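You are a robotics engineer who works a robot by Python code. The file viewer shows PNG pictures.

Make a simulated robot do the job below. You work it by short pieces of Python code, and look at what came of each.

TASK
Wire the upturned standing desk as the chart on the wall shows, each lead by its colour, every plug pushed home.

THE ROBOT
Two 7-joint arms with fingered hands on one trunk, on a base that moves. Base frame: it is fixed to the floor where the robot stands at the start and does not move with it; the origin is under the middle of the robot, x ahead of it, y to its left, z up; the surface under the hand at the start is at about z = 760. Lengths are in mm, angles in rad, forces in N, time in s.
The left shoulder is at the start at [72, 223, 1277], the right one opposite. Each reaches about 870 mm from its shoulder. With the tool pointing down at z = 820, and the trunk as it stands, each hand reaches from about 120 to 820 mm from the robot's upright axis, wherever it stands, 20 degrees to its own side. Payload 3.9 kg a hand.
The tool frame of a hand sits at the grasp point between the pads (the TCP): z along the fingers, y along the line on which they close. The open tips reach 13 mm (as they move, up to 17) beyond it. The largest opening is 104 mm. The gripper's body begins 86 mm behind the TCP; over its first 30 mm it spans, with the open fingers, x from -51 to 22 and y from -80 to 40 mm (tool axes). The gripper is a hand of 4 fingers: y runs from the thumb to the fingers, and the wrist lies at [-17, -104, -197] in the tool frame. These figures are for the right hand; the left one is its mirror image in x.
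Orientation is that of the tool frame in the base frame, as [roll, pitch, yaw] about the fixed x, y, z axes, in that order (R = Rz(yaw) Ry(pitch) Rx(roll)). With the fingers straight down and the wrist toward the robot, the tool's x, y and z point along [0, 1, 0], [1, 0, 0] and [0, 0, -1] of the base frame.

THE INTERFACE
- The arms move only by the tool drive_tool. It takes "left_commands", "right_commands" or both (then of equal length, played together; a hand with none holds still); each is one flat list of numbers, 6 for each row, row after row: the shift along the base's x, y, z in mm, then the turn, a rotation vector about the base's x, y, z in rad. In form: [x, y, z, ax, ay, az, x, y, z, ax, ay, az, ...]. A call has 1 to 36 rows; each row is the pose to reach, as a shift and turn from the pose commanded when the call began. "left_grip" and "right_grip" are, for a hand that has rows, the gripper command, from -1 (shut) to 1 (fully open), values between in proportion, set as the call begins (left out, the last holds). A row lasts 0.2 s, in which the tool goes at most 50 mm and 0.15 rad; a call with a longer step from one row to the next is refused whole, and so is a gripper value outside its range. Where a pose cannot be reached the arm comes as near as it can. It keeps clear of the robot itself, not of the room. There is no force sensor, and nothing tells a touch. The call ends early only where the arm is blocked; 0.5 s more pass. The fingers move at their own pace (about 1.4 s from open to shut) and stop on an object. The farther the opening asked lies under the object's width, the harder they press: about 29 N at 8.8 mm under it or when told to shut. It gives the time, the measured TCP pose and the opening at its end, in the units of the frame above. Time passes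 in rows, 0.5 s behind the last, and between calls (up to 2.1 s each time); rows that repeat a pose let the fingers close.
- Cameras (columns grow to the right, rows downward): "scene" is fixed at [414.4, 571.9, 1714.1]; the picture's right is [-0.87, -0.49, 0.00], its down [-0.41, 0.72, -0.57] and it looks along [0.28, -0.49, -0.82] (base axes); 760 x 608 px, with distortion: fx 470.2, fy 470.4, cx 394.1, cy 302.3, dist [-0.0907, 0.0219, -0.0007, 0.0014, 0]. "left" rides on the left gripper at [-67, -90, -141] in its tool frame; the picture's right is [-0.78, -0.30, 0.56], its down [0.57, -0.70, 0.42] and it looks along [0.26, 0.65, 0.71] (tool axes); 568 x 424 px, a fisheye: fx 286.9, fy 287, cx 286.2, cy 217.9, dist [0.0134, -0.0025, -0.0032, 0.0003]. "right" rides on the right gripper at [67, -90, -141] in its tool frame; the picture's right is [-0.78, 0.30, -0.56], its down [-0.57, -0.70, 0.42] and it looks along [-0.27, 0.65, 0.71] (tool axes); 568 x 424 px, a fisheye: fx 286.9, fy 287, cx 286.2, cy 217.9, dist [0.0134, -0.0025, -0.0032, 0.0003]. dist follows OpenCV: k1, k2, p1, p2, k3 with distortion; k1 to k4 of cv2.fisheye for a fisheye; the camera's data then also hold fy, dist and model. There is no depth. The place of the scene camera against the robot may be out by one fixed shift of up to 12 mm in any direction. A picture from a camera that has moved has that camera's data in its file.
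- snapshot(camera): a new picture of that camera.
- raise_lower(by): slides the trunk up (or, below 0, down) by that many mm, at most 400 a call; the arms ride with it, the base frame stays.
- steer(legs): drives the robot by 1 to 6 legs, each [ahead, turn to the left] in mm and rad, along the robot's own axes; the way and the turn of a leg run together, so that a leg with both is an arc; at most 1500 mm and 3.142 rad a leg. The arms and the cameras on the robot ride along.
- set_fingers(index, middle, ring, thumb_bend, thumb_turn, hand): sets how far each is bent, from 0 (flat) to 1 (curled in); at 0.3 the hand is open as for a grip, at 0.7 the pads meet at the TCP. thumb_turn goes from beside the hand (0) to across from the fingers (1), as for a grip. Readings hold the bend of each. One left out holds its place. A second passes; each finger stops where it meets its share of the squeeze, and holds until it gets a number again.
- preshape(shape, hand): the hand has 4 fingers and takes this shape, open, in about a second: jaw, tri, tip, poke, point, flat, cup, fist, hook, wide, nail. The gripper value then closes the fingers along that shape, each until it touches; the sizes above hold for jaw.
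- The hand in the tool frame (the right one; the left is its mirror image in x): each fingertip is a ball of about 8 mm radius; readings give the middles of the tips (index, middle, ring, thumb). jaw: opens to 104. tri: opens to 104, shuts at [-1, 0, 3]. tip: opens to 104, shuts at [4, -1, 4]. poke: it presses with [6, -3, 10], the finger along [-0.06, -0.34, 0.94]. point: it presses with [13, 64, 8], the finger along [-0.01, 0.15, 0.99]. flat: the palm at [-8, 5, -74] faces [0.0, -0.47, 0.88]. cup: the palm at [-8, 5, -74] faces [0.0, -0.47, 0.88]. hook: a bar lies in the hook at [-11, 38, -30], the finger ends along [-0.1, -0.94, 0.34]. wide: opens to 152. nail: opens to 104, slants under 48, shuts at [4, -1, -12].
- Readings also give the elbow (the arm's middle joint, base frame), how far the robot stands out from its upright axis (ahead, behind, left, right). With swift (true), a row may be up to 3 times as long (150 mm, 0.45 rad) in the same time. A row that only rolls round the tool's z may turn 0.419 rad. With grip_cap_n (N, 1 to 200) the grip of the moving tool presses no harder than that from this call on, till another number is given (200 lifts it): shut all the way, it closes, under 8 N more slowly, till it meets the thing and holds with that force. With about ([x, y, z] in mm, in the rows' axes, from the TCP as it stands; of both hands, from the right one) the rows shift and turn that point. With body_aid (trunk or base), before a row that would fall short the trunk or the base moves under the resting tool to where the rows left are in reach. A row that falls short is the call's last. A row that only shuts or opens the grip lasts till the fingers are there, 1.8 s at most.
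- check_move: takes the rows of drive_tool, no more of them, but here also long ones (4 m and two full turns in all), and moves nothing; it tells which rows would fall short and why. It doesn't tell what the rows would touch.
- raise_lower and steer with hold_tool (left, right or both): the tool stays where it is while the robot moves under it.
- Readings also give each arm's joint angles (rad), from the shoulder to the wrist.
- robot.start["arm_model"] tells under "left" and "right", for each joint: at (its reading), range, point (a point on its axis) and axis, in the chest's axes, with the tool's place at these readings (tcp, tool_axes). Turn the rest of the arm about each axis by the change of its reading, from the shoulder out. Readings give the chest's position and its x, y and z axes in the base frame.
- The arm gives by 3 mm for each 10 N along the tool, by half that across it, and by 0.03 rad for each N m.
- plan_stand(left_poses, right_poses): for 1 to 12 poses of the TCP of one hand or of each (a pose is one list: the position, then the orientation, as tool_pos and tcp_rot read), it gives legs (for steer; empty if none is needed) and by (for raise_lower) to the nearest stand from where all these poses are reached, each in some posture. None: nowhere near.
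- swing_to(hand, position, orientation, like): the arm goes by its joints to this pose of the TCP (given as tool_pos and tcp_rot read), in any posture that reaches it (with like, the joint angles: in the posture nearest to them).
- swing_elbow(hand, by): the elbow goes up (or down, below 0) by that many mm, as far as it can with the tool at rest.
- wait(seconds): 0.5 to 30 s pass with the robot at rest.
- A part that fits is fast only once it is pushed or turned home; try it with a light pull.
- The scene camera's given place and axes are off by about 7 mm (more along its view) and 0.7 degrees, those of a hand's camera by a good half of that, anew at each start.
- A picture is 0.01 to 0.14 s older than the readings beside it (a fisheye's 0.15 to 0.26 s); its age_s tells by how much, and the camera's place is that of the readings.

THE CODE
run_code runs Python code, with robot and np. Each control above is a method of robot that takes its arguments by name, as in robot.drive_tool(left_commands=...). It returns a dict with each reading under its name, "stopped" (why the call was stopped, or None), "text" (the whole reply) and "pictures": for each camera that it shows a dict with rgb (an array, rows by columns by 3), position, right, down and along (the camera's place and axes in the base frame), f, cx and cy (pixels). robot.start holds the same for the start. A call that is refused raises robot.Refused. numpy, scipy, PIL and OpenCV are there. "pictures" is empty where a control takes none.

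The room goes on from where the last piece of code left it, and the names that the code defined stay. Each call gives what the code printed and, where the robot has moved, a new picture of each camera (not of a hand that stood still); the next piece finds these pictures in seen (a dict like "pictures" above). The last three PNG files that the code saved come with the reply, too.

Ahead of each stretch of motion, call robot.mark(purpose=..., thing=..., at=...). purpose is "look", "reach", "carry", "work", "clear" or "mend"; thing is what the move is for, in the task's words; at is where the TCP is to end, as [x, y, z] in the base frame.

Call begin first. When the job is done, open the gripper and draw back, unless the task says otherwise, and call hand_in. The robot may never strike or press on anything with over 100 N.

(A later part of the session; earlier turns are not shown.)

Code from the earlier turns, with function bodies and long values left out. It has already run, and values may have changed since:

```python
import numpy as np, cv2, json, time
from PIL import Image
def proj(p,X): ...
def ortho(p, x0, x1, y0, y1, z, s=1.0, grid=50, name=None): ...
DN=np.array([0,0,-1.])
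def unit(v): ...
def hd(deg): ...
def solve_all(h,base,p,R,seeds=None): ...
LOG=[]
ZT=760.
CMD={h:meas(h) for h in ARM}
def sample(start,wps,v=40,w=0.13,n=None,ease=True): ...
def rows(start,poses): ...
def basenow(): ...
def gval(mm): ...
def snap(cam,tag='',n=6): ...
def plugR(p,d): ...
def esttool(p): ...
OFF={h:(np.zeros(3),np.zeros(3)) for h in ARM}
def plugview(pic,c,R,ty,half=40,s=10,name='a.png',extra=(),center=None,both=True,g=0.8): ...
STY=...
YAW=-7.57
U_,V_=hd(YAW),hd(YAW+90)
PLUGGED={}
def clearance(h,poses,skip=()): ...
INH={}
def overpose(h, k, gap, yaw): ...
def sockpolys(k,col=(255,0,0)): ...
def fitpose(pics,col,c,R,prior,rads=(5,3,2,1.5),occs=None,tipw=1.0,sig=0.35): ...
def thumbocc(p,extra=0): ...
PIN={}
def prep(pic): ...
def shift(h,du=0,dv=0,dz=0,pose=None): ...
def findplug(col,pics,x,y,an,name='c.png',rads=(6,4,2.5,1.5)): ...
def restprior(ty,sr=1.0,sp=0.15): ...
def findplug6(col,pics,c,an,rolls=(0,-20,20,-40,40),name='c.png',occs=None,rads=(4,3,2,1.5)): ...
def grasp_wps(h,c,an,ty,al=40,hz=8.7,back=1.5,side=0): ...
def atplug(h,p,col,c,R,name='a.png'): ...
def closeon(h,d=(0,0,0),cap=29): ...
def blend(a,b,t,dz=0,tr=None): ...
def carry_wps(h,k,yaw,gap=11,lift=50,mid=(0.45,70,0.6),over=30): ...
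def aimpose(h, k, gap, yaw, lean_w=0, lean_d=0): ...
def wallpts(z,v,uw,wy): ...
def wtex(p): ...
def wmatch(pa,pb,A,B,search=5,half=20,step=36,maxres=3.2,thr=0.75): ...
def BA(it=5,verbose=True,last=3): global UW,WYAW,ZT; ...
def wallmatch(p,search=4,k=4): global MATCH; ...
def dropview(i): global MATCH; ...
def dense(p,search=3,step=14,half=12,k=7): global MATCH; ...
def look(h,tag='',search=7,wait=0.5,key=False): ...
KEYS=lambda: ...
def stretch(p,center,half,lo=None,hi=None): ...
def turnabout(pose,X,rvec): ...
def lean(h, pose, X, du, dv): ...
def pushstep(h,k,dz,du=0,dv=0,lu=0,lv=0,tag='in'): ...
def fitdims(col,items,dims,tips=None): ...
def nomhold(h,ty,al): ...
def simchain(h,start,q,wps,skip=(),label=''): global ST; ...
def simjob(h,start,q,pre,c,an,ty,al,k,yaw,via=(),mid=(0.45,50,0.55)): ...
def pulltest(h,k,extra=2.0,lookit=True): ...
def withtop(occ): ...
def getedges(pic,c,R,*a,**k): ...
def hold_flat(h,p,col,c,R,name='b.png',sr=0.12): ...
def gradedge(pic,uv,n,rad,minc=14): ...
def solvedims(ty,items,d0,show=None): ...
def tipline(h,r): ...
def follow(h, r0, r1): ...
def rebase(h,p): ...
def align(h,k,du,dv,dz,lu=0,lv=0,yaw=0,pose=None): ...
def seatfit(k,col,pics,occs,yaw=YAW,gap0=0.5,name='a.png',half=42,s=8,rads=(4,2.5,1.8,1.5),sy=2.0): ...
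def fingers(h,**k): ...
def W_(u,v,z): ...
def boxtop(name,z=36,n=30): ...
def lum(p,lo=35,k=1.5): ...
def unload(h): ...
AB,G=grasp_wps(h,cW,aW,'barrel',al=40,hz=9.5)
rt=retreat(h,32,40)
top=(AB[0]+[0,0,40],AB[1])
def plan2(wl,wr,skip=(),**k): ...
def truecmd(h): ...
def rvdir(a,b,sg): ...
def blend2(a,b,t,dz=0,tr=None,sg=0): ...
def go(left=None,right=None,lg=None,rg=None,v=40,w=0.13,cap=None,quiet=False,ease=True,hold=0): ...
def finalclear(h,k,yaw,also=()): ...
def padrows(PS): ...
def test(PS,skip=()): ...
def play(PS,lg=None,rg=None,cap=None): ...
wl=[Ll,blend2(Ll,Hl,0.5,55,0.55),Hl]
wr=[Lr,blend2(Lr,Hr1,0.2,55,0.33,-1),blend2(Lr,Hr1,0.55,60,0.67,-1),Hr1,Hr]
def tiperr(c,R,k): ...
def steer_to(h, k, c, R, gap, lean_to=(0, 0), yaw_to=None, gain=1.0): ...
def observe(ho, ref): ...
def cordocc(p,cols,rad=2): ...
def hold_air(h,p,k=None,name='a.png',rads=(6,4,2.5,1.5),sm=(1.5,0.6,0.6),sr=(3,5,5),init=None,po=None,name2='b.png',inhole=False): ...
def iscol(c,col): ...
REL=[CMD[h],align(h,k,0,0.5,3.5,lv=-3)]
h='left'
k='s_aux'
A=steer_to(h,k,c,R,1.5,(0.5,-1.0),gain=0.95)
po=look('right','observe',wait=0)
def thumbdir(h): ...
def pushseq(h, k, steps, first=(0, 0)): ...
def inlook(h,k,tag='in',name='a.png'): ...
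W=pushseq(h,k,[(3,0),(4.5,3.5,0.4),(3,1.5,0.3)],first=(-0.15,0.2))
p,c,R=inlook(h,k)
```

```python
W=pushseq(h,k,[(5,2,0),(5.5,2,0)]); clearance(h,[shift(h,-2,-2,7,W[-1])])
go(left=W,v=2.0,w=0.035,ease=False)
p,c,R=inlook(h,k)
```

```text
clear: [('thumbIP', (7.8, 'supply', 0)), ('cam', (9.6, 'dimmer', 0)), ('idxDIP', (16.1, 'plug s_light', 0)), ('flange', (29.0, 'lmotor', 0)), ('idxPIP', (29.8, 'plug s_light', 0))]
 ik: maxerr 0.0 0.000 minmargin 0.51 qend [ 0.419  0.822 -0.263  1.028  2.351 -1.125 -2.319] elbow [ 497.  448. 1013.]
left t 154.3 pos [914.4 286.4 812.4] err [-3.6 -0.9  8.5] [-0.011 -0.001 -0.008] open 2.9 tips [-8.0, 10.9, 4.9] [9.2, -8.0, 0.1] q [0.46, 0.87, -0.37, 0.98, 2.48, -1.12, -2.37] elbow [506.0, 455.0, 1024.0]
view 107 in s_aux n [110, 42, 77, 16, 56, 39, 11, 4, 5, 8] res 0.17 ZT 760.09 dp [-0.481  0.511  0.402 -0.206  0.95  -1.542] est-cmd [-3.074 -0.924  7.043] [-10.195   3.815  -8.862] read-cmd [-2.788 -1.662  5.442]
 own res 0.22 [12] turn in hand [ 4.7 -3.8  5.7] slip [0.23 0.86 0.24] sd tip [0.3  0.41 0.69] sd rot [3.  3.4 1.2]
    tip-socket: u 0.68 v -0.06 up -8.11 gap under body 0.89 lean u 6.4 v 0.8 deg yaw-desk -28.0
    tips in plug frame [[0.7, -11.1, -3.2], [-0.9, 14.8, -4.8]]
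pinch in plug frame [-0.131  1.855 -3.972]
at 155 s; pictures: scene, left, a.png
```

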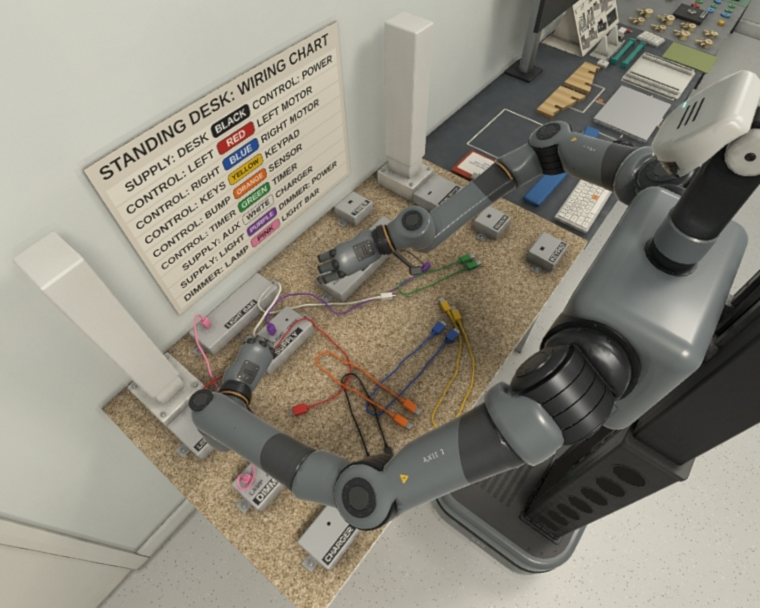

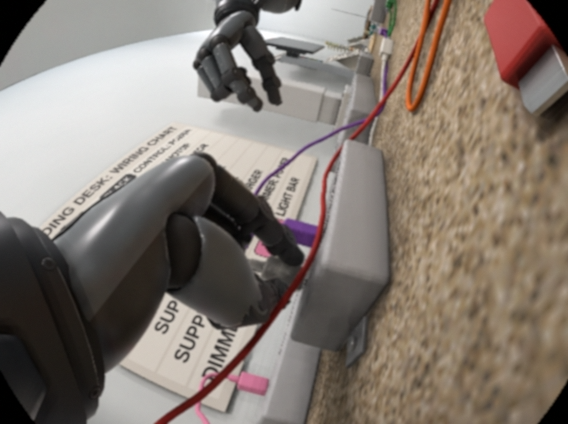

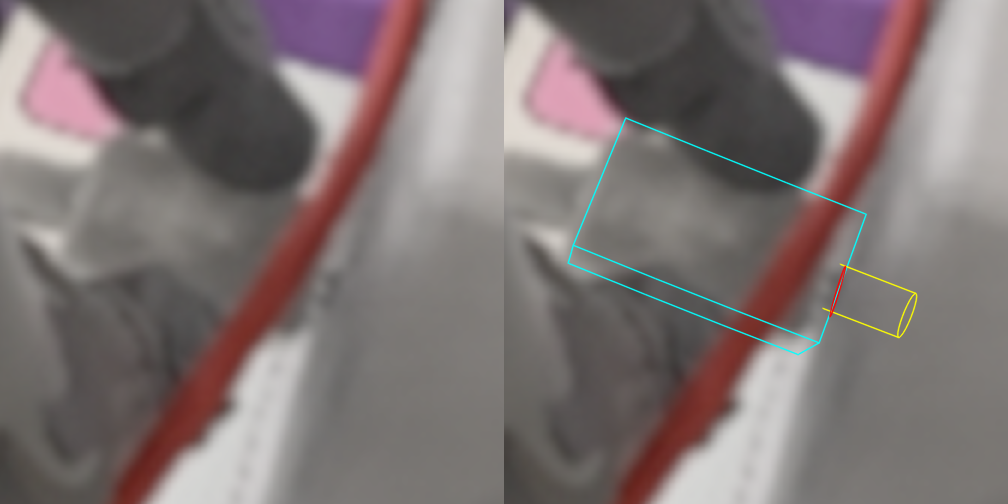

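```python
d,w=thumbdir(h); B=(CMD[h][0]+d*2.2+[0,0,-2.5],CMD[h][1])
go(left=[B],v=2.0,w=0.035,ease=False)
p,c,R=inlook(h,k,name=None)
po=look('right','observe',wait=0)
a=plugview(p,c,R,'barrel',36,8,name=None,extra=sockpolys(k),g=0.7); b=plugview(po,c,R,'barrel',24,12,name=None,extra=sockpolys(k),g=0.8)
Image.fromarray(np.vstack([a,b])).save('a.png')
```

```text
left t 155.4 pos [915.9 284.9 809.4] err [-3.9 -1.1  8. ] [-0.012  0.    -0.009] open 2.9 tips [-8.0, 10.9, 4.9] [9.2, -8.0, 0.1] q [0.47, 0.85, -0.37, 0.96, 2.47, -1.13, -2.38] elbow [508.0, 452.0, 1023.0]
view 108 in s_aux n [110, 41, 77, 18, 61, 39, 11, 4, 4, 8] res 0.17 ZT 760.11 dp [ 0.164  1.103  0.224  0.418  0.459 -0.82 ] est-cmd [-4.037  0.024  8.094] [-10.731   3.641  -9.949] read-cmd [-3.788 -1.097  8.042]
 own res 0.22 [12] turn in hand [-3.1  4.   0.4] slip [ 0.92  0.18 -0.24] sd tip [0.26 0.47 0.74] sd rot [3.8 3.2 1.4]
    tip-socket: u 0.48 v 0.39 up -8.99 gap under body 0.01 lean u 3.0 v 2.8 deg yaw-desk -24.7
    tips in plug frame [[1.5, -10.9, -4.0], [0.1, 15.0, -4.4]]
pinch in plug frame [ 0.794  2.036 -4.216]
view 109 observe n [98, 66, 45, 46, 41, 26, 6, 5, 4, 9] res 0.14 ZT 760.12 dp [ 0.176 -0.405 -0.273 -0.379 -0.631 -0.978] est-cmd [-1.093 -0.408  1.934] [ 1.099 -7.991 -2.775] read-cmd [-1.437 -0.441  1.939]
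at 156 s; pictures: scene, a.png
```

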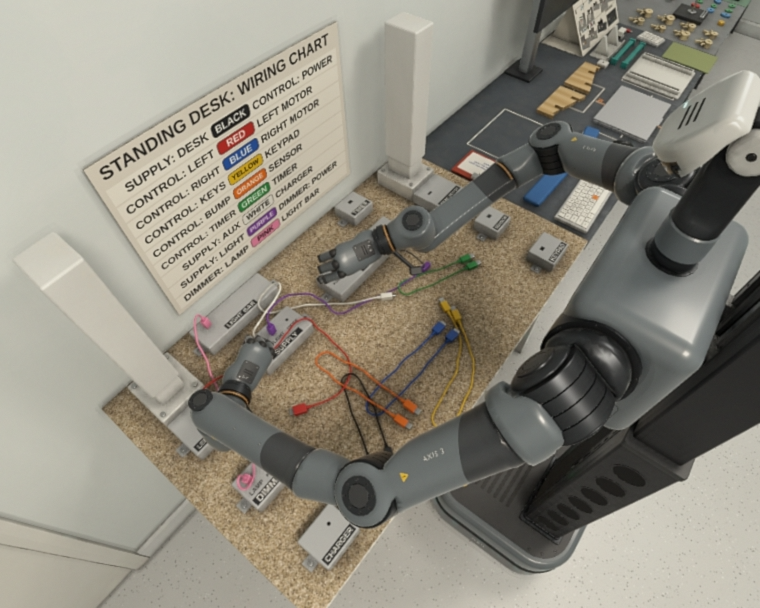

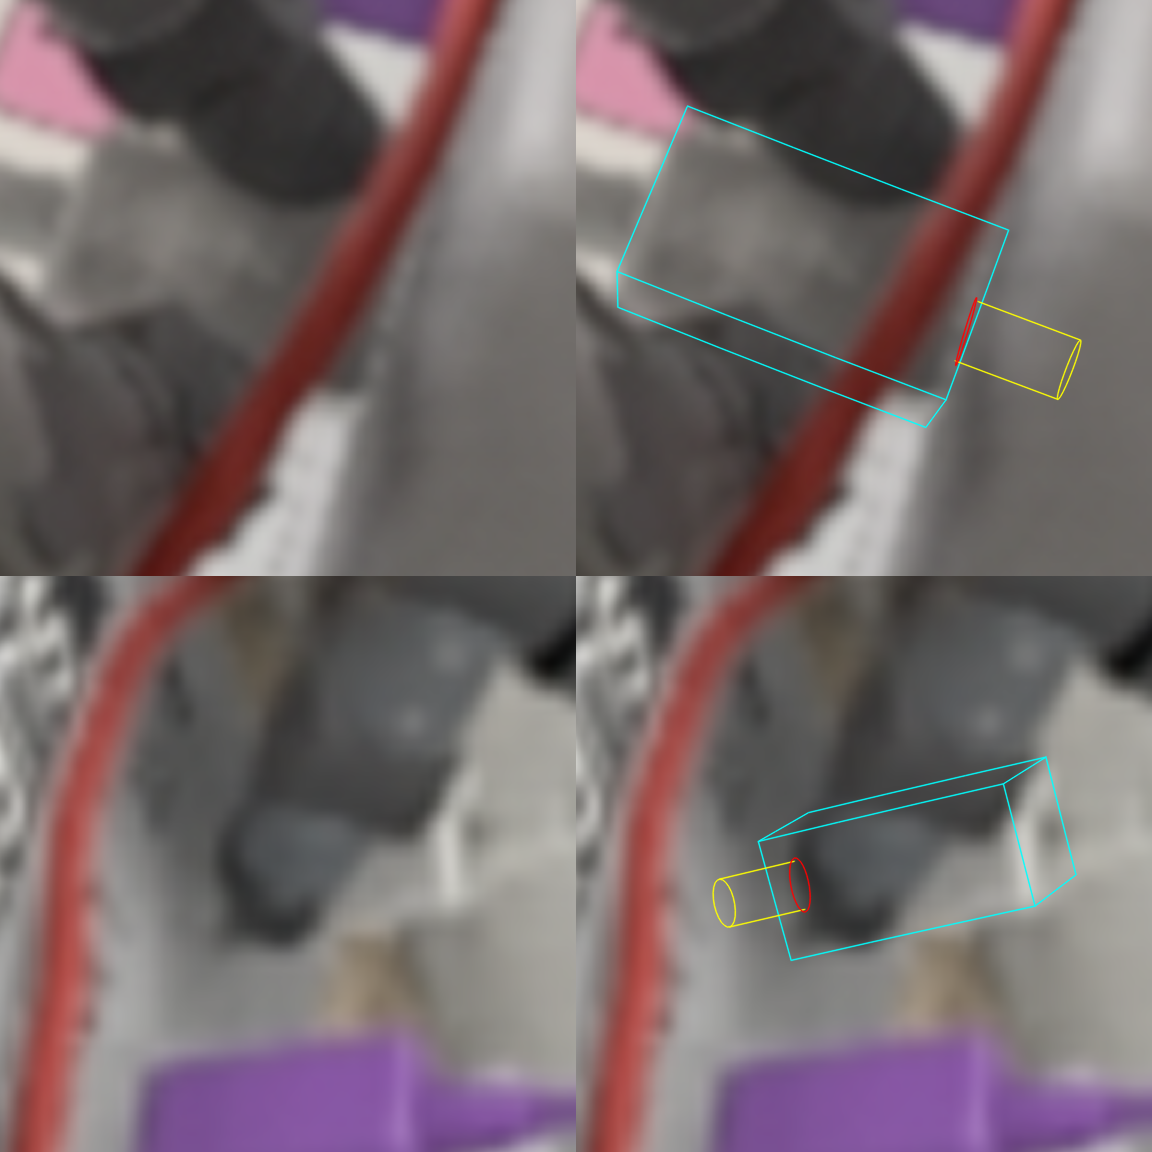

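```python
def pull(h,k,extra=3.5,back=4,name='a.png'):
    o=OFF[h][0]; A=pushseq(h,k,[(0,-back)])[0]; tgt=(A[0]+[o[0]*0.7,o[1]*0.7,o[2]+extra],A[1])
    robot.mark(purpose='work',thing='light pull on %s plug'%PIN[h]['col'],at=tgt[0].tolist())
    go(**{h:[tgt]},v=4.5,w=0.04,ease=False); return inlook(h,k,'pull',name)
p,c,R=pull(h,k)
PLUGGED[k]='white'
sc=snap('scene','black')
cA,aA=findplug('black',[LOG[7],LOG[10],LOG[76]],575,367,139,name='b.png')
cB,aB=findplug('black',[LOG[7],LOG[10],LOG[76]],552,333,138,name='c.png')
```

```text
left t 157.0 pos [914.7 284.7 812.5] err [-1.8 -0.5 -0.6] [-0.005  0.01  -0.009] open 0.8 tips [-7.5, 8.7, 5.5] [9.5, -10.2, 2.0] q [0.43, 0.9, -0.38, 1.09, 2.44, -1.05, -2.37] elbow [495.0, 466.0, 1025.0]
view 110 pull s_aux n [117, 40, 83, 18, 62, 40, 9, 4, 7] res 0.20 ZT 760.10 dp [ 0.761 -0.802  0.454  0.762  0.294  0.745] est-cmd [-2.362 -0.637 -1.144] [-5.619 10.968 -7.815] read-cmd [-1.871 -0.419 -0.676]
 own res 0.50 [16] turn in hand [-3.8  0.1 -1.8] slip [ 2.53  0.1  -0.16] sd tip [0.23 0.47 0.58] sd rot [4.6 3.7 1.5]
    tip-socket: u 0.28 v 0.45 up -5.38 gap under body 3.62 lean u 3.4 v 5.1 deg yaw-desk -20.8
    tips in plug frame [[3.6, -11.3, -5.7], [3.0, 15.6, -3.1]]
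pinch in plug frame [ 3.323  2.133 -4.373]
black [573.974 366.714 766.543] yaw 139.1 res 0.12 [29]
black [551.601 333.327 766.547] yaw 136.6 res 0.08 [30]
at 157 s; pictures: scene, left, a.png, b.png, c.png
```

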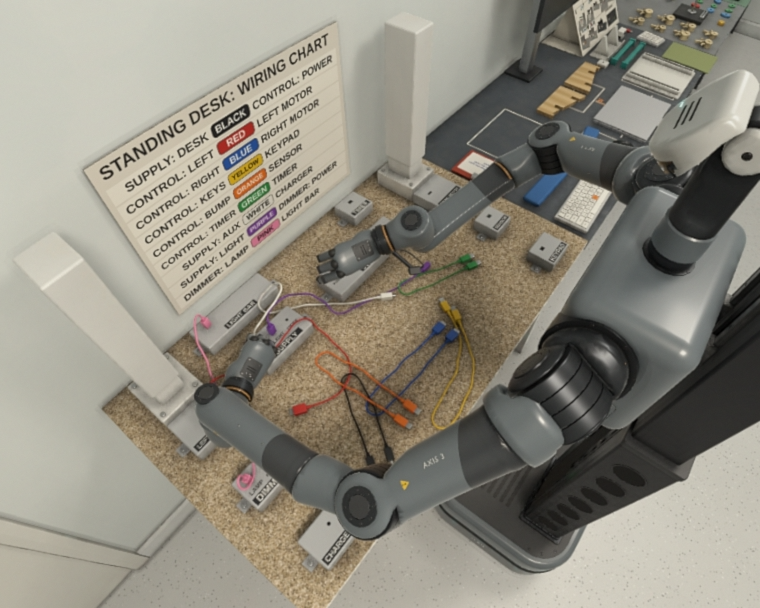

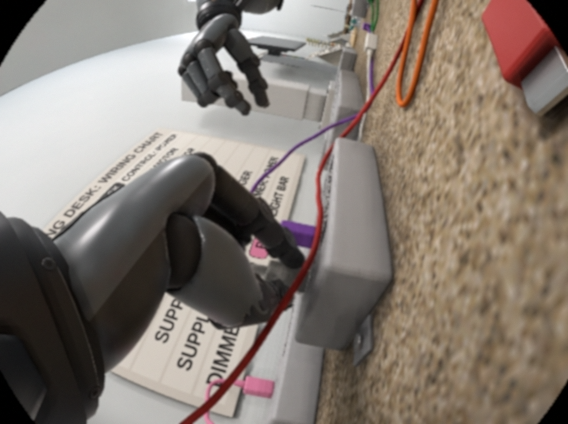

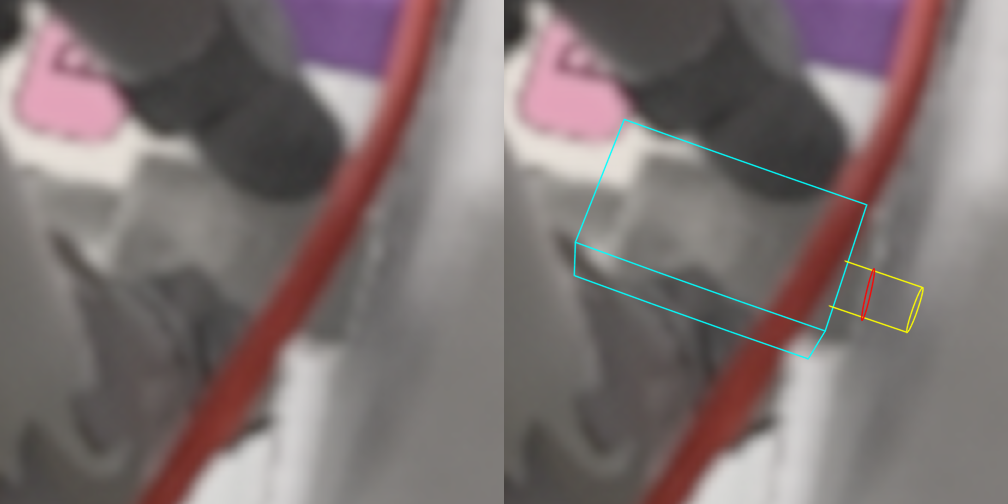

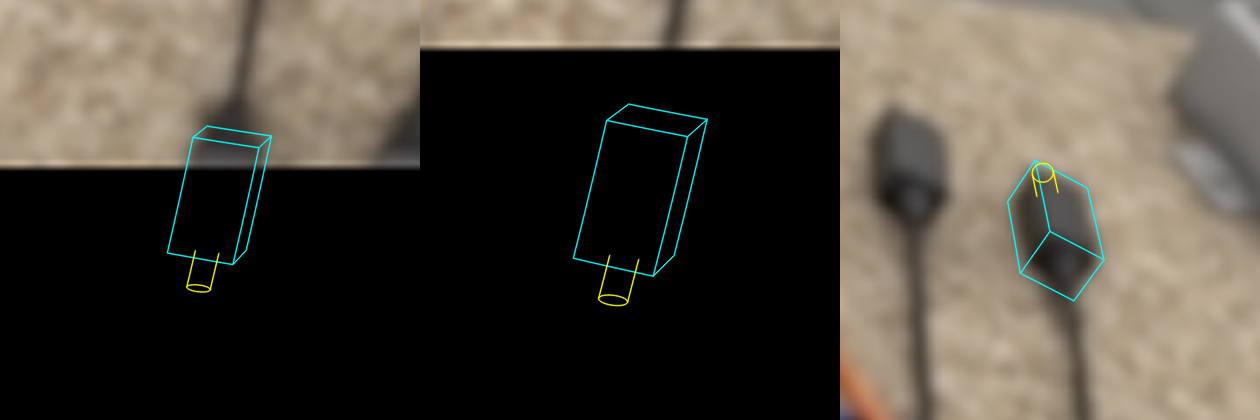

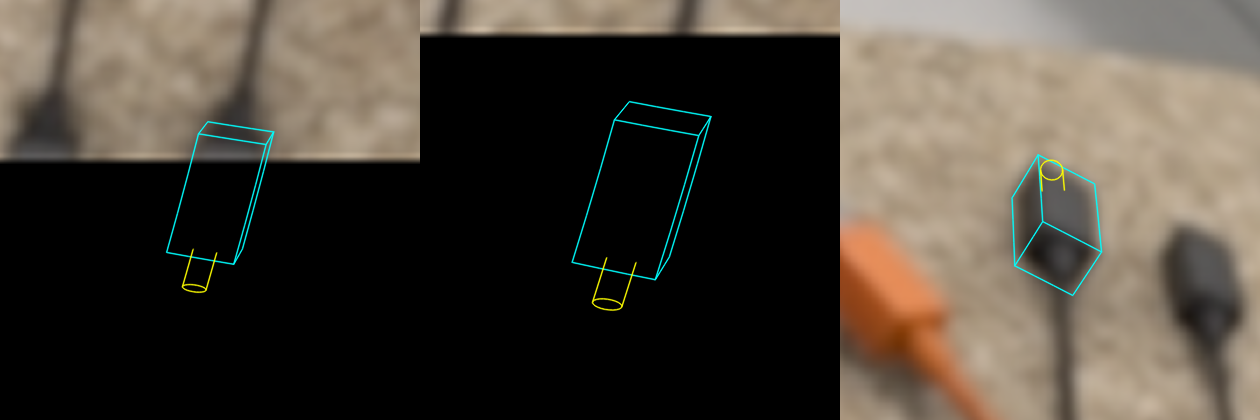

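```python
cc,RR=seatfit(k,'white',[p],[lambda X:thumbocc(p)(X) or cordocc(p,['red'],1)(X)],yaw=YAW-22,sy=10,name=None)
ortho(sc,430,1000,-400,420,ZT+6,s=2.0,name='a.png');
plugview(p,cc,RR,'barrel',36,6,name='b.png',extra=sockpolys(k),g=0.7);
```

```text
s_aux gap under body 0.06 sd 0.25 lean u 2.4 v 1.7 res 0.32 [13]
at 157 s; pictures: a.png, b.png
```

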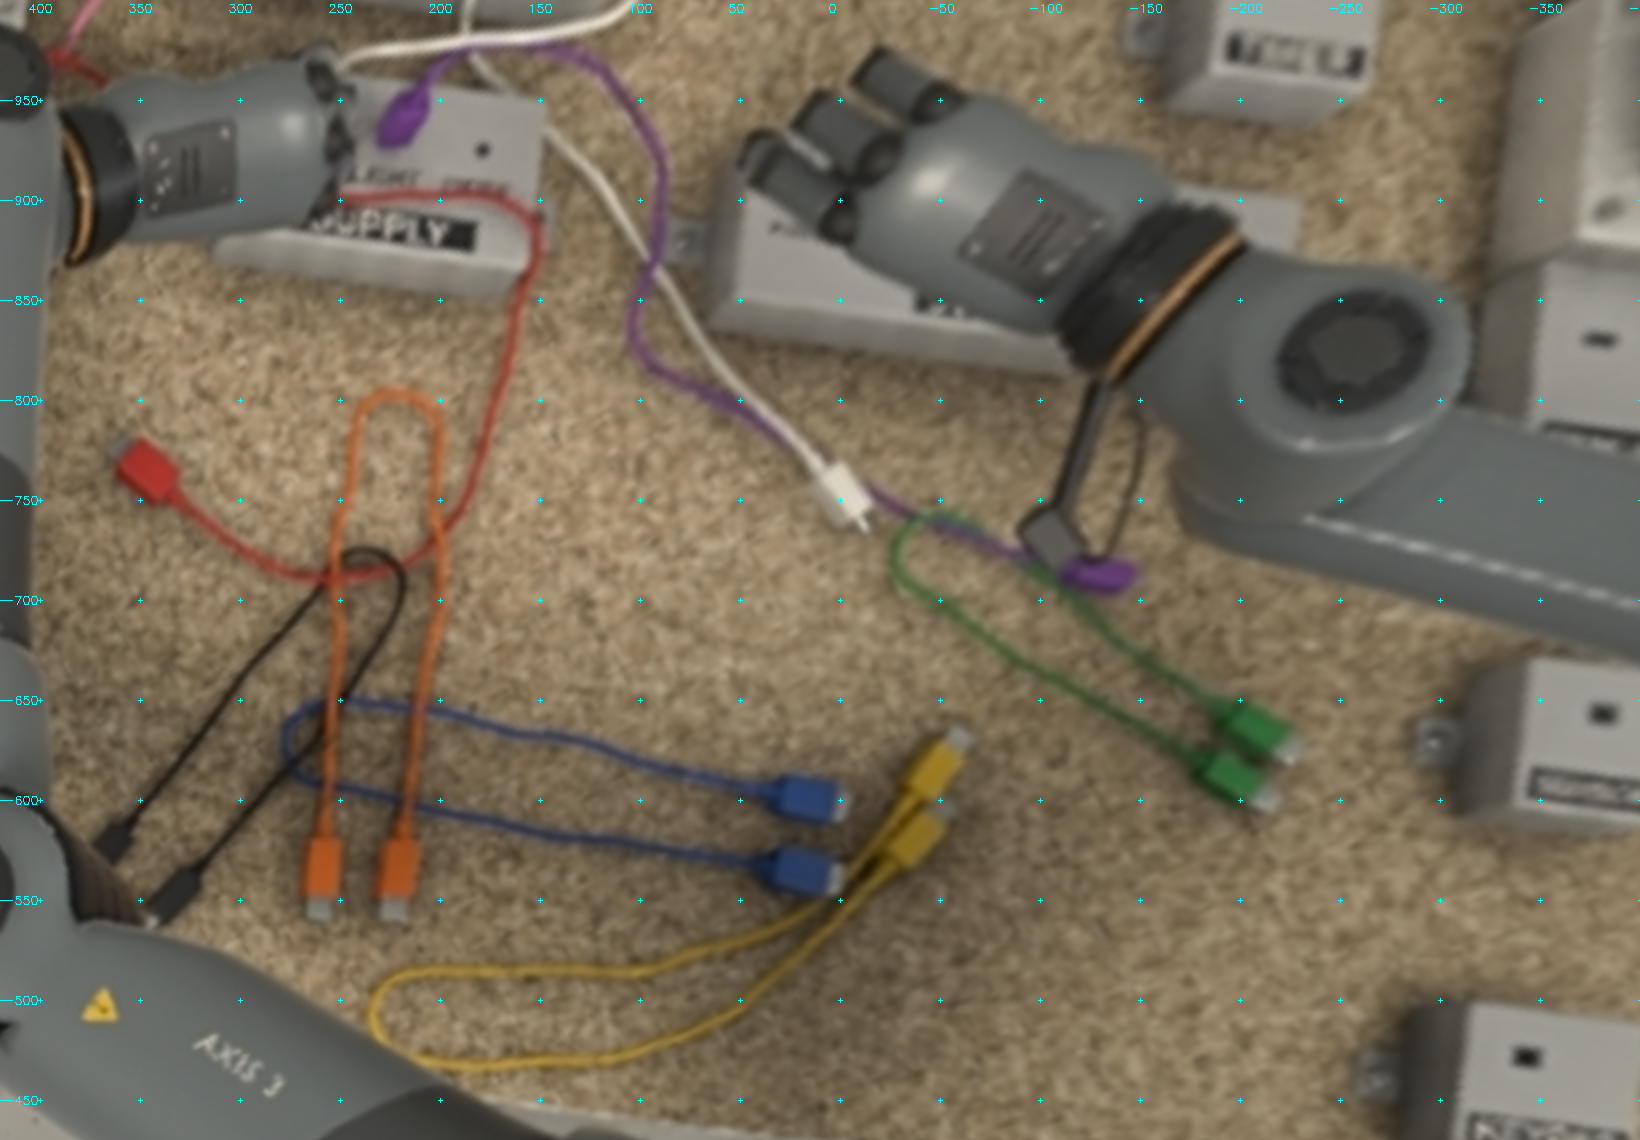

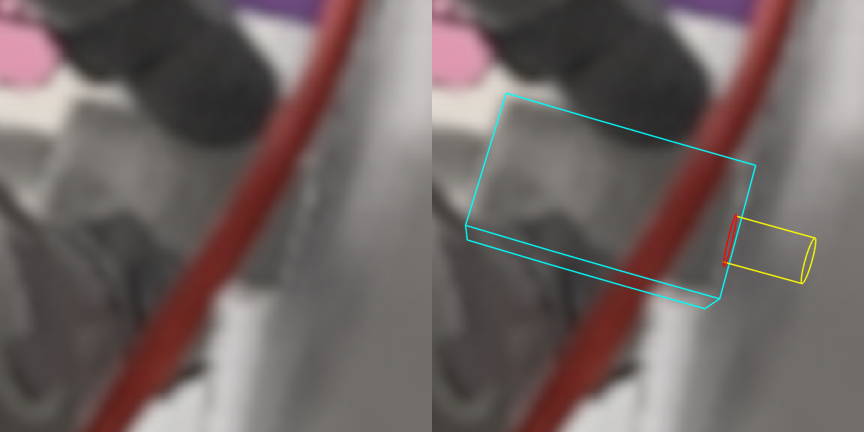

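```python
b=basenow()
LOOSE={'whiteB':((752,-3),-145,'barrel'),'purpleB':((712,-130),-95,'barrel'),'greenA':((636,-208),-120,'net'),'greenB':((612,-195),-122,'net'),'yelA':((616,-48),-38,'usb'),'yelB':((580,-38),-40,'usb'),'blueA':((601,17),-98,'flat'),'orA':((566,222),172,'usb'),'blackA':((574,367),139,'barrel'),'redB':((766,345),55,'flat')}
def best(h,P_):
    S=solve_all(h,b,*P_); return (round(float(S[0][0]),2),S[0][1].round(1).tolist()) if S else None
for n,(c_,an,ty) in LOOSE.items():
    print(n,[(hh,best(hh,grasp_wps(hh,c_,an,ty,al=40,hz=9.5)[1])) for hh in ('left','right')])
def sockfeas(hh,k,yaws):
    sv=INH.get(hh); INH[hh]=nomhold(hh,STY[k],40); out=[]
    for y in yaws:
        r=best(hh,overpose(hh,k,-9,y)); out.append((y,r[0] if r else None))
    INH[hh]=sv; print(k,hh,out)
for kk in ('charger','d_power'): sockfeas('left',kk,(-30,-8,15,35,60,85,110))
```

```text
whiteB [('left', (0.88, [1.1, 0.9, -1.5, 1.6, 1.8, -0.4, 0.3])), ('right', None)]
purpleB [('left', (0.43, [0.1, 0.0, -0.8, 1.7, -0.2, -1.0, 1.5])), ('right', (0.22, [1.3, 0.2, -1.7, 0.9, 1.9, -1.8, -1.7]))]
greenA [('left', (0.4, [0.2, -0.0, -1.0, 1.6, 0.1, -0.9, 1.2])), ('right', (0.37, [1.2, 0.7, -1.7, 1.4, 2.0, -1.6, -1.4]))]
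greenB [('left', (0.41, [0.1, 0.0, -1.0, 1.7, 0.0, -1.0, 1.1])), ('right', (0.4, [1.2, 0.8, -1.6, 1.5, 2.0, -1.6, -1.3]))]
yelA [('left', (0.4, [1.6, 0.0, -1.9, 1.7, -2.2, 1.6, 0.6])), ('right', (0.44, [1.6, 0.1, -2.0, 1.8, 1.7, -1.6, -1.7]))]
yelB [('left', (0.41, [-0.4, 0.0, -1.0, 2.1, 2.1, 1.5, -0.9])), ('right', (0.43, [1.6, 0.1, -2.0, 1.8, 1.7, -1.6, -1.6]))]
blueA [('left', (0.31, [-0.6, 0.1, -0.7, 2.2, -0.1, -0.9, 0.9])), ('right', (0.32, [1.3, 0.1, -1.7, 1.2, 2.0, -1.7, -1.3]))]
orA [('left', (0.64, [1.1, 1.3, -1.9, 1.7, -0.6, 0.9, 1.9])), ('right', (0.67, [1.3, 0.3, -1.7, 1.6, 2.0, -0.5, 0.1]))]
blackA [('left', (0.66, [1.0, 1.3, -1.9, 1.5, -0.9, 1.3, 1.5])), ('right', (0.36, [1.0, -0.0, -1.4, 1.1, -2.0, 0.5, -2.3]))]
redB [('left', (0.42, [1.3, 0.8, -2.0, 1.2, -1.6, 1.6, 0.7])), ('right', None)]
charger left [(-30, 0.61), (-8, 0.61), (15, 0.45), (35, 0.27), (60, 0.16), (85, 0.26), (110, 0.42)]
d_power left [(-30, 0.7), (-8, 0.8), (15, 0.72), (35, 0.66), (60, 0.5), (85, 0.63), (110, 0.57)]
at 157 s; pictures: none, as the robot has not moved
```

```python
cWB,RWB=findplug6('white',[sc],(752,-3),-145,rolls=(0,-25,25),name='c.png')
aWB=np.degrees(np.arctan2(RWB[1,0],RWB[0,0]))
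def relrows(h,k): return [CMD[h],pushseq(h,k,[(-3.0,-3)])[0]]
def retreat2(h,k,start):
    d,w=thumbdir(h); sv=CMD[h]; CMD[h]=start
    a=pushseq(h,k,[(-11,-3)])[0]; b_=pushseq(h,k,[(-45,-5)])[0]; CMD[h]=sv
    return [(a[0]-d*14,a[1]),(b_[0]-d*38,b_[1])]
def chain(h,pre,AB,G,k,yaw,sg=0,mid=((0.5,55,0.55),),other=None,ty=None):
    sv=INH.get(h); INH[h]=nomhold(h,ty or STY[k],40); H=overpose(h,k,-9,yaw); INH[h]=sv
    L=(G[0]+[0,0,45],G[1]); H1=(H[0]+[0,0,50],H[1])
    W=list(pre)+[AB,G,L]+[blend2(L,H1,*m,sg) for m in mid]+[H1,H]
    print('  turn in carry',np.degrees(rvdir(L,H1,sg)@L[1]).round())
    n1=len(pre)+2; a=sample(CMD[h],W[:n1],n=17); b_=sample(G,W[n1:],n=19)
    clearance(h,a[2:-1]+b_[1:])
    kw={h+'_commands':rows(CMD[h],a+b_)}
    if other is not None:
        o='left' if h=='right' else 'right'; x=sample(CMD[o],other,n=9); kw[o+'_commands']=rows(CMD[o],x+[x[-1]]*27)
    r=robot.check_move(**kw); print('  ',r['text'].split('\n')[0] if 'every row is in reach' in r['text'] else r['text'][:700])
h='left'; k='s_aux'
REL=relrows(h,k); rt=retreat2(h,k,REL[-1])
AB,G=grasp_wps(h,cWB,aWB,'barrel',al=40,hz=9.5); top=(AB[0]+[0,0,35],AB[1])
print('turn in reach',np.degrees(rvdir(rt[-1],top,0)@rt[-1][1]).round())
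wl=rt+[blend2(rt[-1],top,0.45,50,0.5),top]
PARK=turnabout((np.array([770.,-290,930]),CMD['right'][1]),np.array([770.,-290,930]),np.radians([0,0,-25]))
wr=[blend2(CMD['right'],PARK,0.5,15),PARK]
for yaw in (-8,15,35): chain(h,wl,AB,G,'charger',yaw,other=wr)
```

```text
Traceback (most recent call last):
  File "code130", line 1, in <module>
    cWB,RWB=findplug6('white',[sc],(752,-3),-145,rolls=(0,-25,25),name='c.png')
            ~~~~~~~~~^^^^^^^^^^^^^^^^^^^^^^^^^^^^^^^^^^^^^^^^^^^^^^^^^^^^^^^^^^
  File "code42", line 13, in findplug6
    _,c,R,inf=min(best,key=lambda t:t[0])
              ~~~^^^^^^^^^^^^^^^^^^^^^^^^
ValueError: min() iterable argument is empty
at 157 s; pictures: none, as the robot has not moved
```

```python
c_=np.array([752,-3,ZT+6.5]); R_=plugR(hd(-145),DN)
ims=[plugview(sc,c_,R_,'barrel',22,12,name=None,g=1.0)]
q=LOG[107]; ims.append(plugview(q,c_,R_,'barrel',22,12,name=None,g=0.8))
c2=np.array([712,-130,ZT+6.5]); ims2=[plugview(x,c2,plugR(hd(-95),DN),'barrel',22,12,name=None,g=0.8) for x in (sc,LOG[101])]
Image.fromarray(np.hstack([np.vstack(ims),np.vstack(ims2)])).resize((1584,792)).save('a.png')
u,v=np.round(proj(sc,c_+[0,0,6])).astype(int); print(sc['rgb'][v,u])
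```

```text
[217 210 194]
at 157 s; pictures: a.png
```

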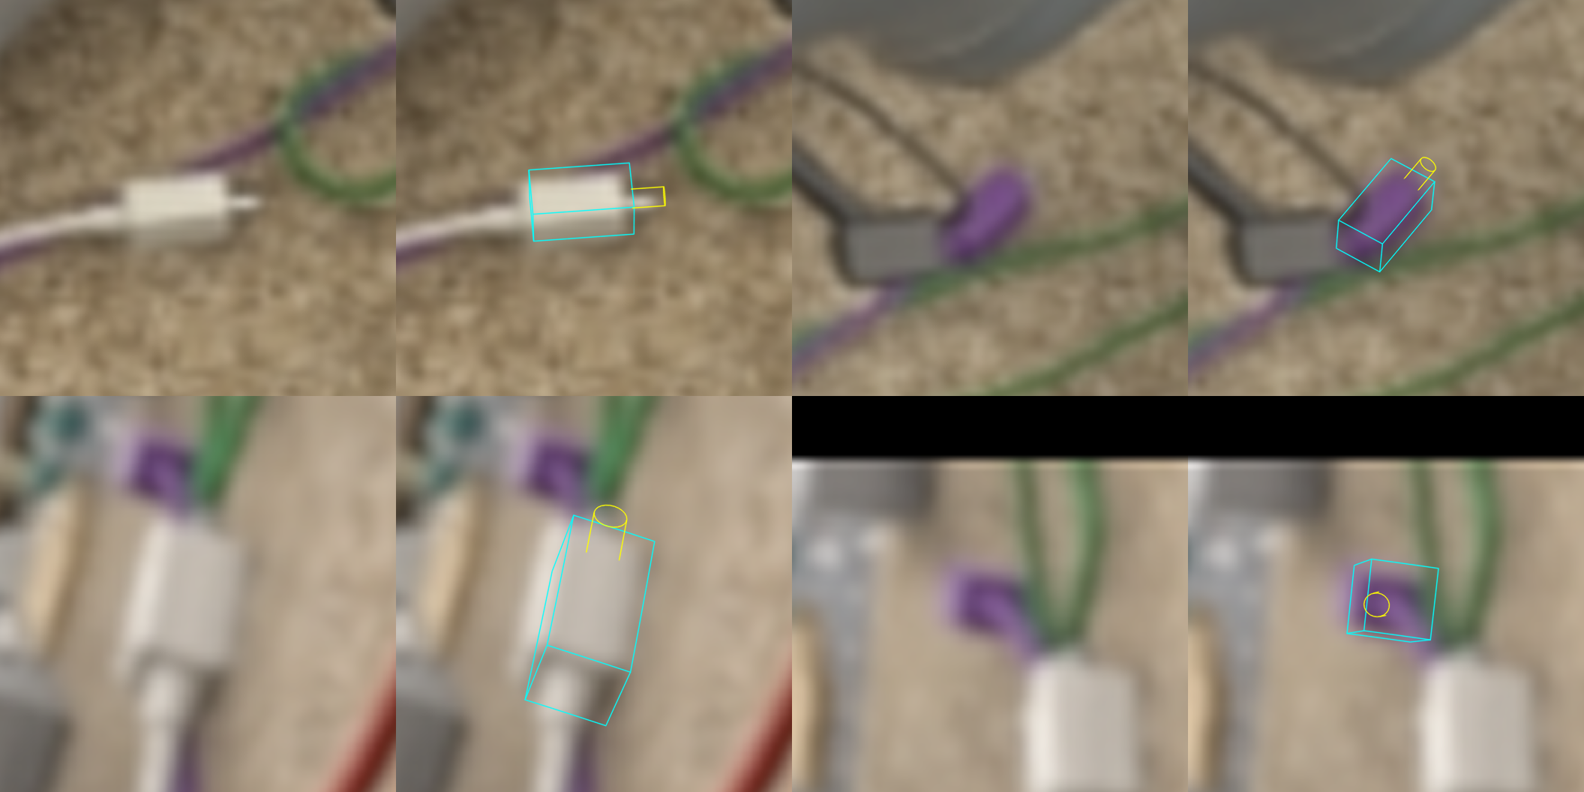

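```python
try:
    (c_,R_),inf=fitpose([sc,LOG[107],LOG[101]],'white',np.array([751,-1,ZT+7]),plugR(hd(-146),DN),restprior('barrel'),rads=(3,2,1.5),tipw=0.4); print(c_,R_,inf['n'],inf['res'])
except Exception as e:
    import traceback; traceback.print_exc()
cWB=np.array([751,-1,ZT+6.5]); aWB=-146
def relrows(h,k): return [CMD[h],pushseq(h,k,[(-3.0,-3)])[0]]
def retreat2(h,k,start):
    d,w=thumbdir(h); sv=CMD[h]; CMD[h]=start
    a=pushseq(h,k,[(-11,-3)])[0]; b_=pushseq(h,k,[(-45,-5)])[0]; CMD[h]=sv
    return [(a[0]-d*14,a[1]),(b_[0]-d*38,b_[1])]
def chain(h,pre,AB,G,k,yaw,sg=0,mid=((0.5,55,0.55),),other=None,ty=None):
    sv=INH.get(h); INH[h]=nomhold(h,ty or STY[k],40); H=overpose(h,k,-9,yaw); INH[h]=sv
    L=(G[0]+[0,0,45],G[1]); H1=(H[0]+[0,0,50],H[1])
    W=list(pre)+[AB,G,L]+[blend2(L,H1,*m,sg) for m in mid]+[H1,H]
    print(k,yaw,' turn in carry',np.degrees(rvdir(L,H1,sg)@L[1]).round())
    n1=len(pre)+2; a=sample(CMD[h],W[:n1],n=17); b_=sample(G,W[n1:],n=19)
    clearance(h,a[2:-1]+b_[1:])
    kw={h+'_commands':rows(CMD[h],a+b_)}
    if other is not None:
        o='left' if h=='right' else 'right'; x=sample(CMD[o],other,n=9); kw[o+'_commands']=rows(CMD[o],x+[x[-1]]*27)
    r=robot.check_move(**kw); print('  ',r['text'].split('\n')[0] if 'every row is in reach' in r['text'] else r['text'].split(' fingertips')[0][:700])
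h='left'; k='s_aux'
REL=relrows(h,k); rt=retreat2(h,k,REL[-1])
AB,G=grasp_wps(h,cWB,aWB,'barrel',al=40,hz=9.5); top=(AB[0]+[0,0,35],AB[1])
print('turn in reach',np.degrees(rvdir(rt[-1],top,0)@rt[-1][1]).round())
wl=rt+[blend2(rt[-1],top,0.45,50,0.5),top]
PARK=turnabout((np.array([770.,-290,930]),CMD['right'][1]),np.array([770.,-290,930]),np.radians([0,0,-25]))
wr=[blend2(CMD['right'],PARK,0.5,15),PARK]
for yaw in (-8,15,35): chain(h,wl,AB,G,'charger',yaw,other=wr)
```

```text
[753.222  -0.814 768.593] [[-0.986 -0.143 -0.087]
 [-0.134  0.986 -0.101]
 [ 0.1   -0.088 -0.991]] [25, 38, 42] 0.34951497746181437
turn in reach [ 34. -71. -64.]
charger -8  turn in carry [-29.  79.  50.]
 clear: [('ringPIP', (10.2, 'control', 13)), ('ringK', (12.6, 'control', 13)), ('idxPIP', (16.9, 'control', 13)), ('thumbIP', (17.0, 'charger', 31)), ('midPIP', (18.7, 'control', 13))]
 ik: maxerr 0.4 0.002 minmargin 0.03 qend [ 0.368  1.959 -1.917  1.884  0.798  1.228 -0.811] elbow [ 370.  550. 1263.]
   every row is in reach
charger 15  turn in carry [-28.  84.  25.]
 clear: [('ringPIP', (10.2, 'control', 13)), ('ringK', (12.6, 'control', 13)), ('idxPIP', (16.9, 'control', 13)), ('thumbIP', (17.0, 'charger', 31)), ('midPIP', (18.7, 'control', 13))]
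 ik: maxerr 13.3 0.039 minmargin 0.03 qend [ 0.562  2.031 -2.123  2.172  1.239  1.107 -1.041] elbow [ 357.  545. 1279.]
   left hand would fall short: row 28, 29, 30, 31, 32, 33, 34, 35, 36 (row 28: joint 3 at its end (1 is at the shoulder); short by 13.0 mm and 0.035 rad; another posture of the arm reaches the last pose; with body_aid the robot looks for a place from which the rows are in reach)
left
charger 35  turn in carry [-27.  86.   3.]
 clear: [('ringPIP', (10.2, 'control', 13)), ('ringK', (12.6, 'control', 13)), ('idxPIP', (16.9, 'control', 13)), ('thumbIP', (17.0, 'charger', 31)), ('midPIP', (18.7, 'control', 13))]
 ik: maxerr 53.4 0.071 minmargin 0.03 qend [-0.689 -0.261  0.804  2.361  1.361 -1.046 -1.986] elbow [169. 225. 944.]
   left hand would fall short: row 26, 27, 28, 29 (row 26: joint 3, 4 at its end (1 is at the shoulder); short by 15.0 mm and 0.052 rad; another posture of the arm reaches the last pose; with body_aid the robot looks for a place from which the rows are in reach)
left
at 157 s; pictures: scene
```

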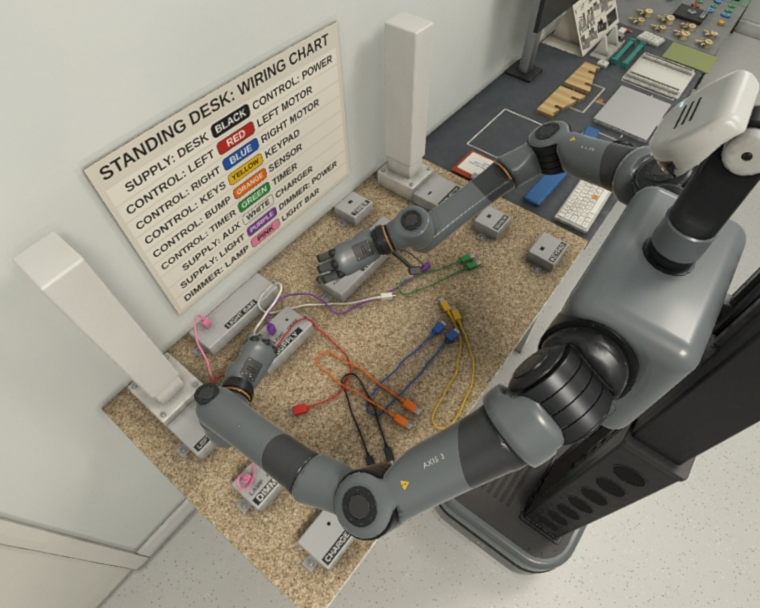

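```python
def chain(h,pre,AB,G,k,yaw,sg=0,mid=((0.5,55,0.55),),other=None,ty=None,al=40):
    sv=INH.get(h); INH[h]=nomhold(h,ty or STY[k],al); H=overpose(h,k,-9,yaw); INH[h]=sv
    L=(G[0]+[0,0,45],G[1]); H1=(H[0]+[0,0,50],H[1])
    W=list(pre)+[AB,G,L]+[blend2(L,H1,*m,sg) for m in mid]+[H1,H]
    print(k,yaw,'al',al,' turn in carry',np.degrees(rvdir(L,H1,sg)@L[1]).round())
    n1=len(pre)+2; a=sample(CMD[h],W[:n1],n=17); b_=sample(G,W[n1:],n=19)
    clearance(h,a[2:]+b_)
    kw={h+'_commands':rows(CMD[h],a+b_)}
    if other is not None:
        o='left' if h=='right' else 'right'; x=sample(CMD[o],other,n=9); kw[o+'_commands']=rows(CMD[o],x+[x[-1]]*27)
    r=robot.check_move(**kw); print('  ',r['text'].split('\n')[0] if 'every row is in reach' in r['text'] else r['text'].split(' fingertips')[0][:700])
for al in (36,30):
    AB,G=grasp_wps(h,cWB,aWB,'barrel',al=al,hz=9.5); top=(AB[0]+[0,0,35],AB[1]); wl=rt+[blend2(rt[-1],top,0.45,50,0.5),top]
    chain(h,wl,AB,G,'charger',-25,other=wr,al=al)
```

```text
charger -25 al 36  turn in carry [-33.  72.  68.]
 clear: [('ringK', (1.6, 'control', 14)), ('ringPIP', (7.2, 'desk', 14)), ('idxDIP', (11.2, 'desk', 14)), ('idxPIP', (13.8, 'control', 14)), ('thumbIP', (15.2, 'charger', 33))]
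 ik: maxerr 44.1 0.099 minmargin 0.03 qend [ 1.872  2.536 -2.536  1.739  2.807 -1.263 -2.972] elbow [ 236.  528. 1209.]
   every row is in reach
charger -25 al 30  turn in carry [-39.  70.  66.]
 clear: [('ringK', (10.8, 'control', 14)), ('ringPIP', (11.4, 'control', 14)), ('idxDIP', (12.4, 'desk', 14)), ('thumbIP', (12.5, 'charger', 33)), ('idxPIP', (16.0, 'control', 14))]
 ik: maxerr 0.1 0.000 minmargin 0.03 qend [-0.272  1.774 -1.203  1.555  0.535  1.474 -0.798] elbow [ 362.  561. 1213.]
   every row is in reach
at 157 s; pictures: scene
```

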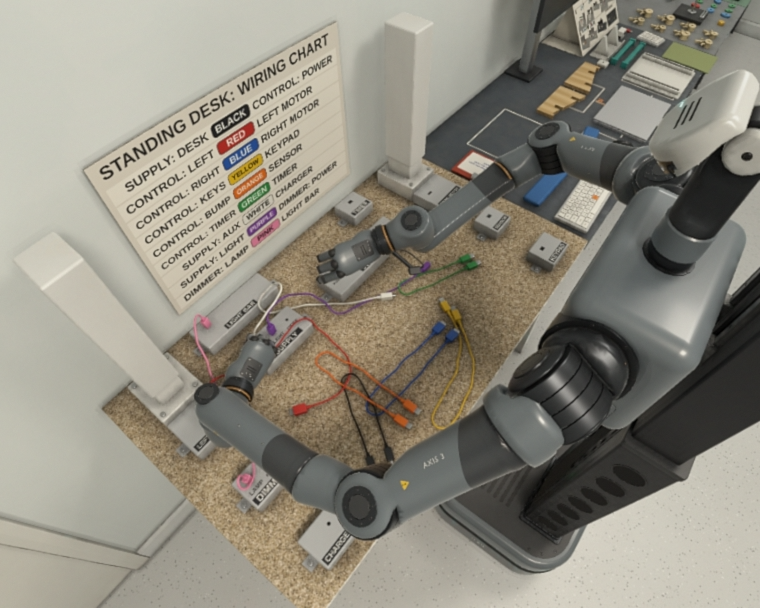

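```python
AB,G=grasp_wps(h,cWB,aWB,'barrel',al=31,hz=9.5); HV=(G[0]+[0,0,24],G[1]); top=(G[0]+[0,0,75],G[1]); wl=rt+[blend2(rt[-1],top,0.45,50,0.5),top,HV]
sv=CMD[h]; CMD[h]=REL[-1]; ll=sample(CMD[h],wl,v=38); CMD[h]=sv
PS={'left':REL+ll,'right':sample(CMD['right'],wr,n=13)}
if test(PS,skip=['s_aux']):
    robot.mark(purpose='clear',thing='white plug in SUPPLY: AUX',at=rt[-1][0].tolist())
    play({'left':REL},lg=gval(26))
    robot.mark(purpose='reach',thing='second white plug (right hand makes room)',at=HV[0].tolist())
    play({'left':ll,'right':PS['right']})
    p=look('left','at whiteB',key=True)
    cWB,RWB=findplug6('white',[p,sc],cWB,aWB,rolls=(0,-20,20,90),name='a.png',occs=[thumbocc(p),None])
```

```text
left
 clear: [('thumbIP', (10.5, 'supply', 0)), ('cam', (12.8, 'dimmer', 0)), ('ringPIP', (13.5, 'control', 18)), ('idxDIP', (14.2, 'plug s_light', 1)), ('midPIP', (24.9, 'control', 18))]
 ik: maxerr 0.0 0.000 minmargin 0.49 qend [ 0.522  0.661 -0.817  1.768  1.093 -0.944  0.465] elbow [520. 396. 988.]
right
 clear: [('thumbIP', (96.6, 'control', 0)), ('idxDIP', (109.4, 'control', 0)), ('thumbbase', (120.7, 'control', 0)), ('ringPIP', (126.9, 'Rcol', 18)), ('idxPIP', (128.6, 'control', 0))]
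 ik: maxerr 0.0 0.000 minmargin 0.52 qend [-0.047  1.364 -0.412  1.935 -0.881 -0.002  1.317] elbow [ 264. -451. 1110.]
  19 rows; every row is in reach
left t 159.0 pos [916.7 284.7 818.3] err [0.6 0.2 2.2] [-0.007 -0.001  0.001] open 29.2 tips [-9.4, 19.4, 4.4] [-1.4, -23.0, 2.4] q [0.41, 0.93, -0.39, 1.16, 2.42, -0.99, -2.37] elbow [489.0, 471.0, 1028.0]
left t 162.9 pos [758.8   1.7 794.6] err [ 1.9 -0.9  0.1] [-0.004 -0.002  0.003] open 28.0 tips [-9.4, 19.4, 4.4] [0.0, -21.6, 2.8] q [1.01, 0.93, -1.44, 1.81, 1.32, -0.49, 0.7] elbow [589.0, 416.0, 1104.0]
right t 162.9 pos [ 770.9 -291.3  929.4] err [ 0.9 -1.3 -0.6] [-0.003 -0.001  0.   ] open 28.0 tips [9.0, 20.4, 3.8] [-0.1, -22.8, 2.2] q [-0.04, 1.37, -0.4, 1.93, -0.96, 0.01, 1.41] elbow [266.0, -451.0, 1109.0]
view 112 at whiteB n [31, 29, 17, 91, 34, 26, 8, 8, 8, 8] res 0.18 ZT 760.06 dp [-0.596  1.52   0.843 -0.675 -0.483  0.521] est-cmd [0.135 1.354 1.521] [-4.187 -1.891  3.767] read-cmd [ 1.718 -0.632  0.093]
white try 0 [752.8   1.7 769.5] yaw -146.7 pitch -1.3 roll 27.1 res 0.43 [34, 21]
white try -20 [752.2   1.1 770. ] yaw -142.9 pitch 1.3 roll -61.8 res 0.12 [65, 23]
white try 20 [753.6  -1.2 769.5] yaw -144.1 pitch 4.2 roll 18.3 res 0.20 [20, 22]
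white try 90 [753.3   1.  769.9] yaw -141.3 pitch -2.6 roll 111.8 res 0.25 [48, 23]
at 163 s; pictures: scene, right, left, a.png
```

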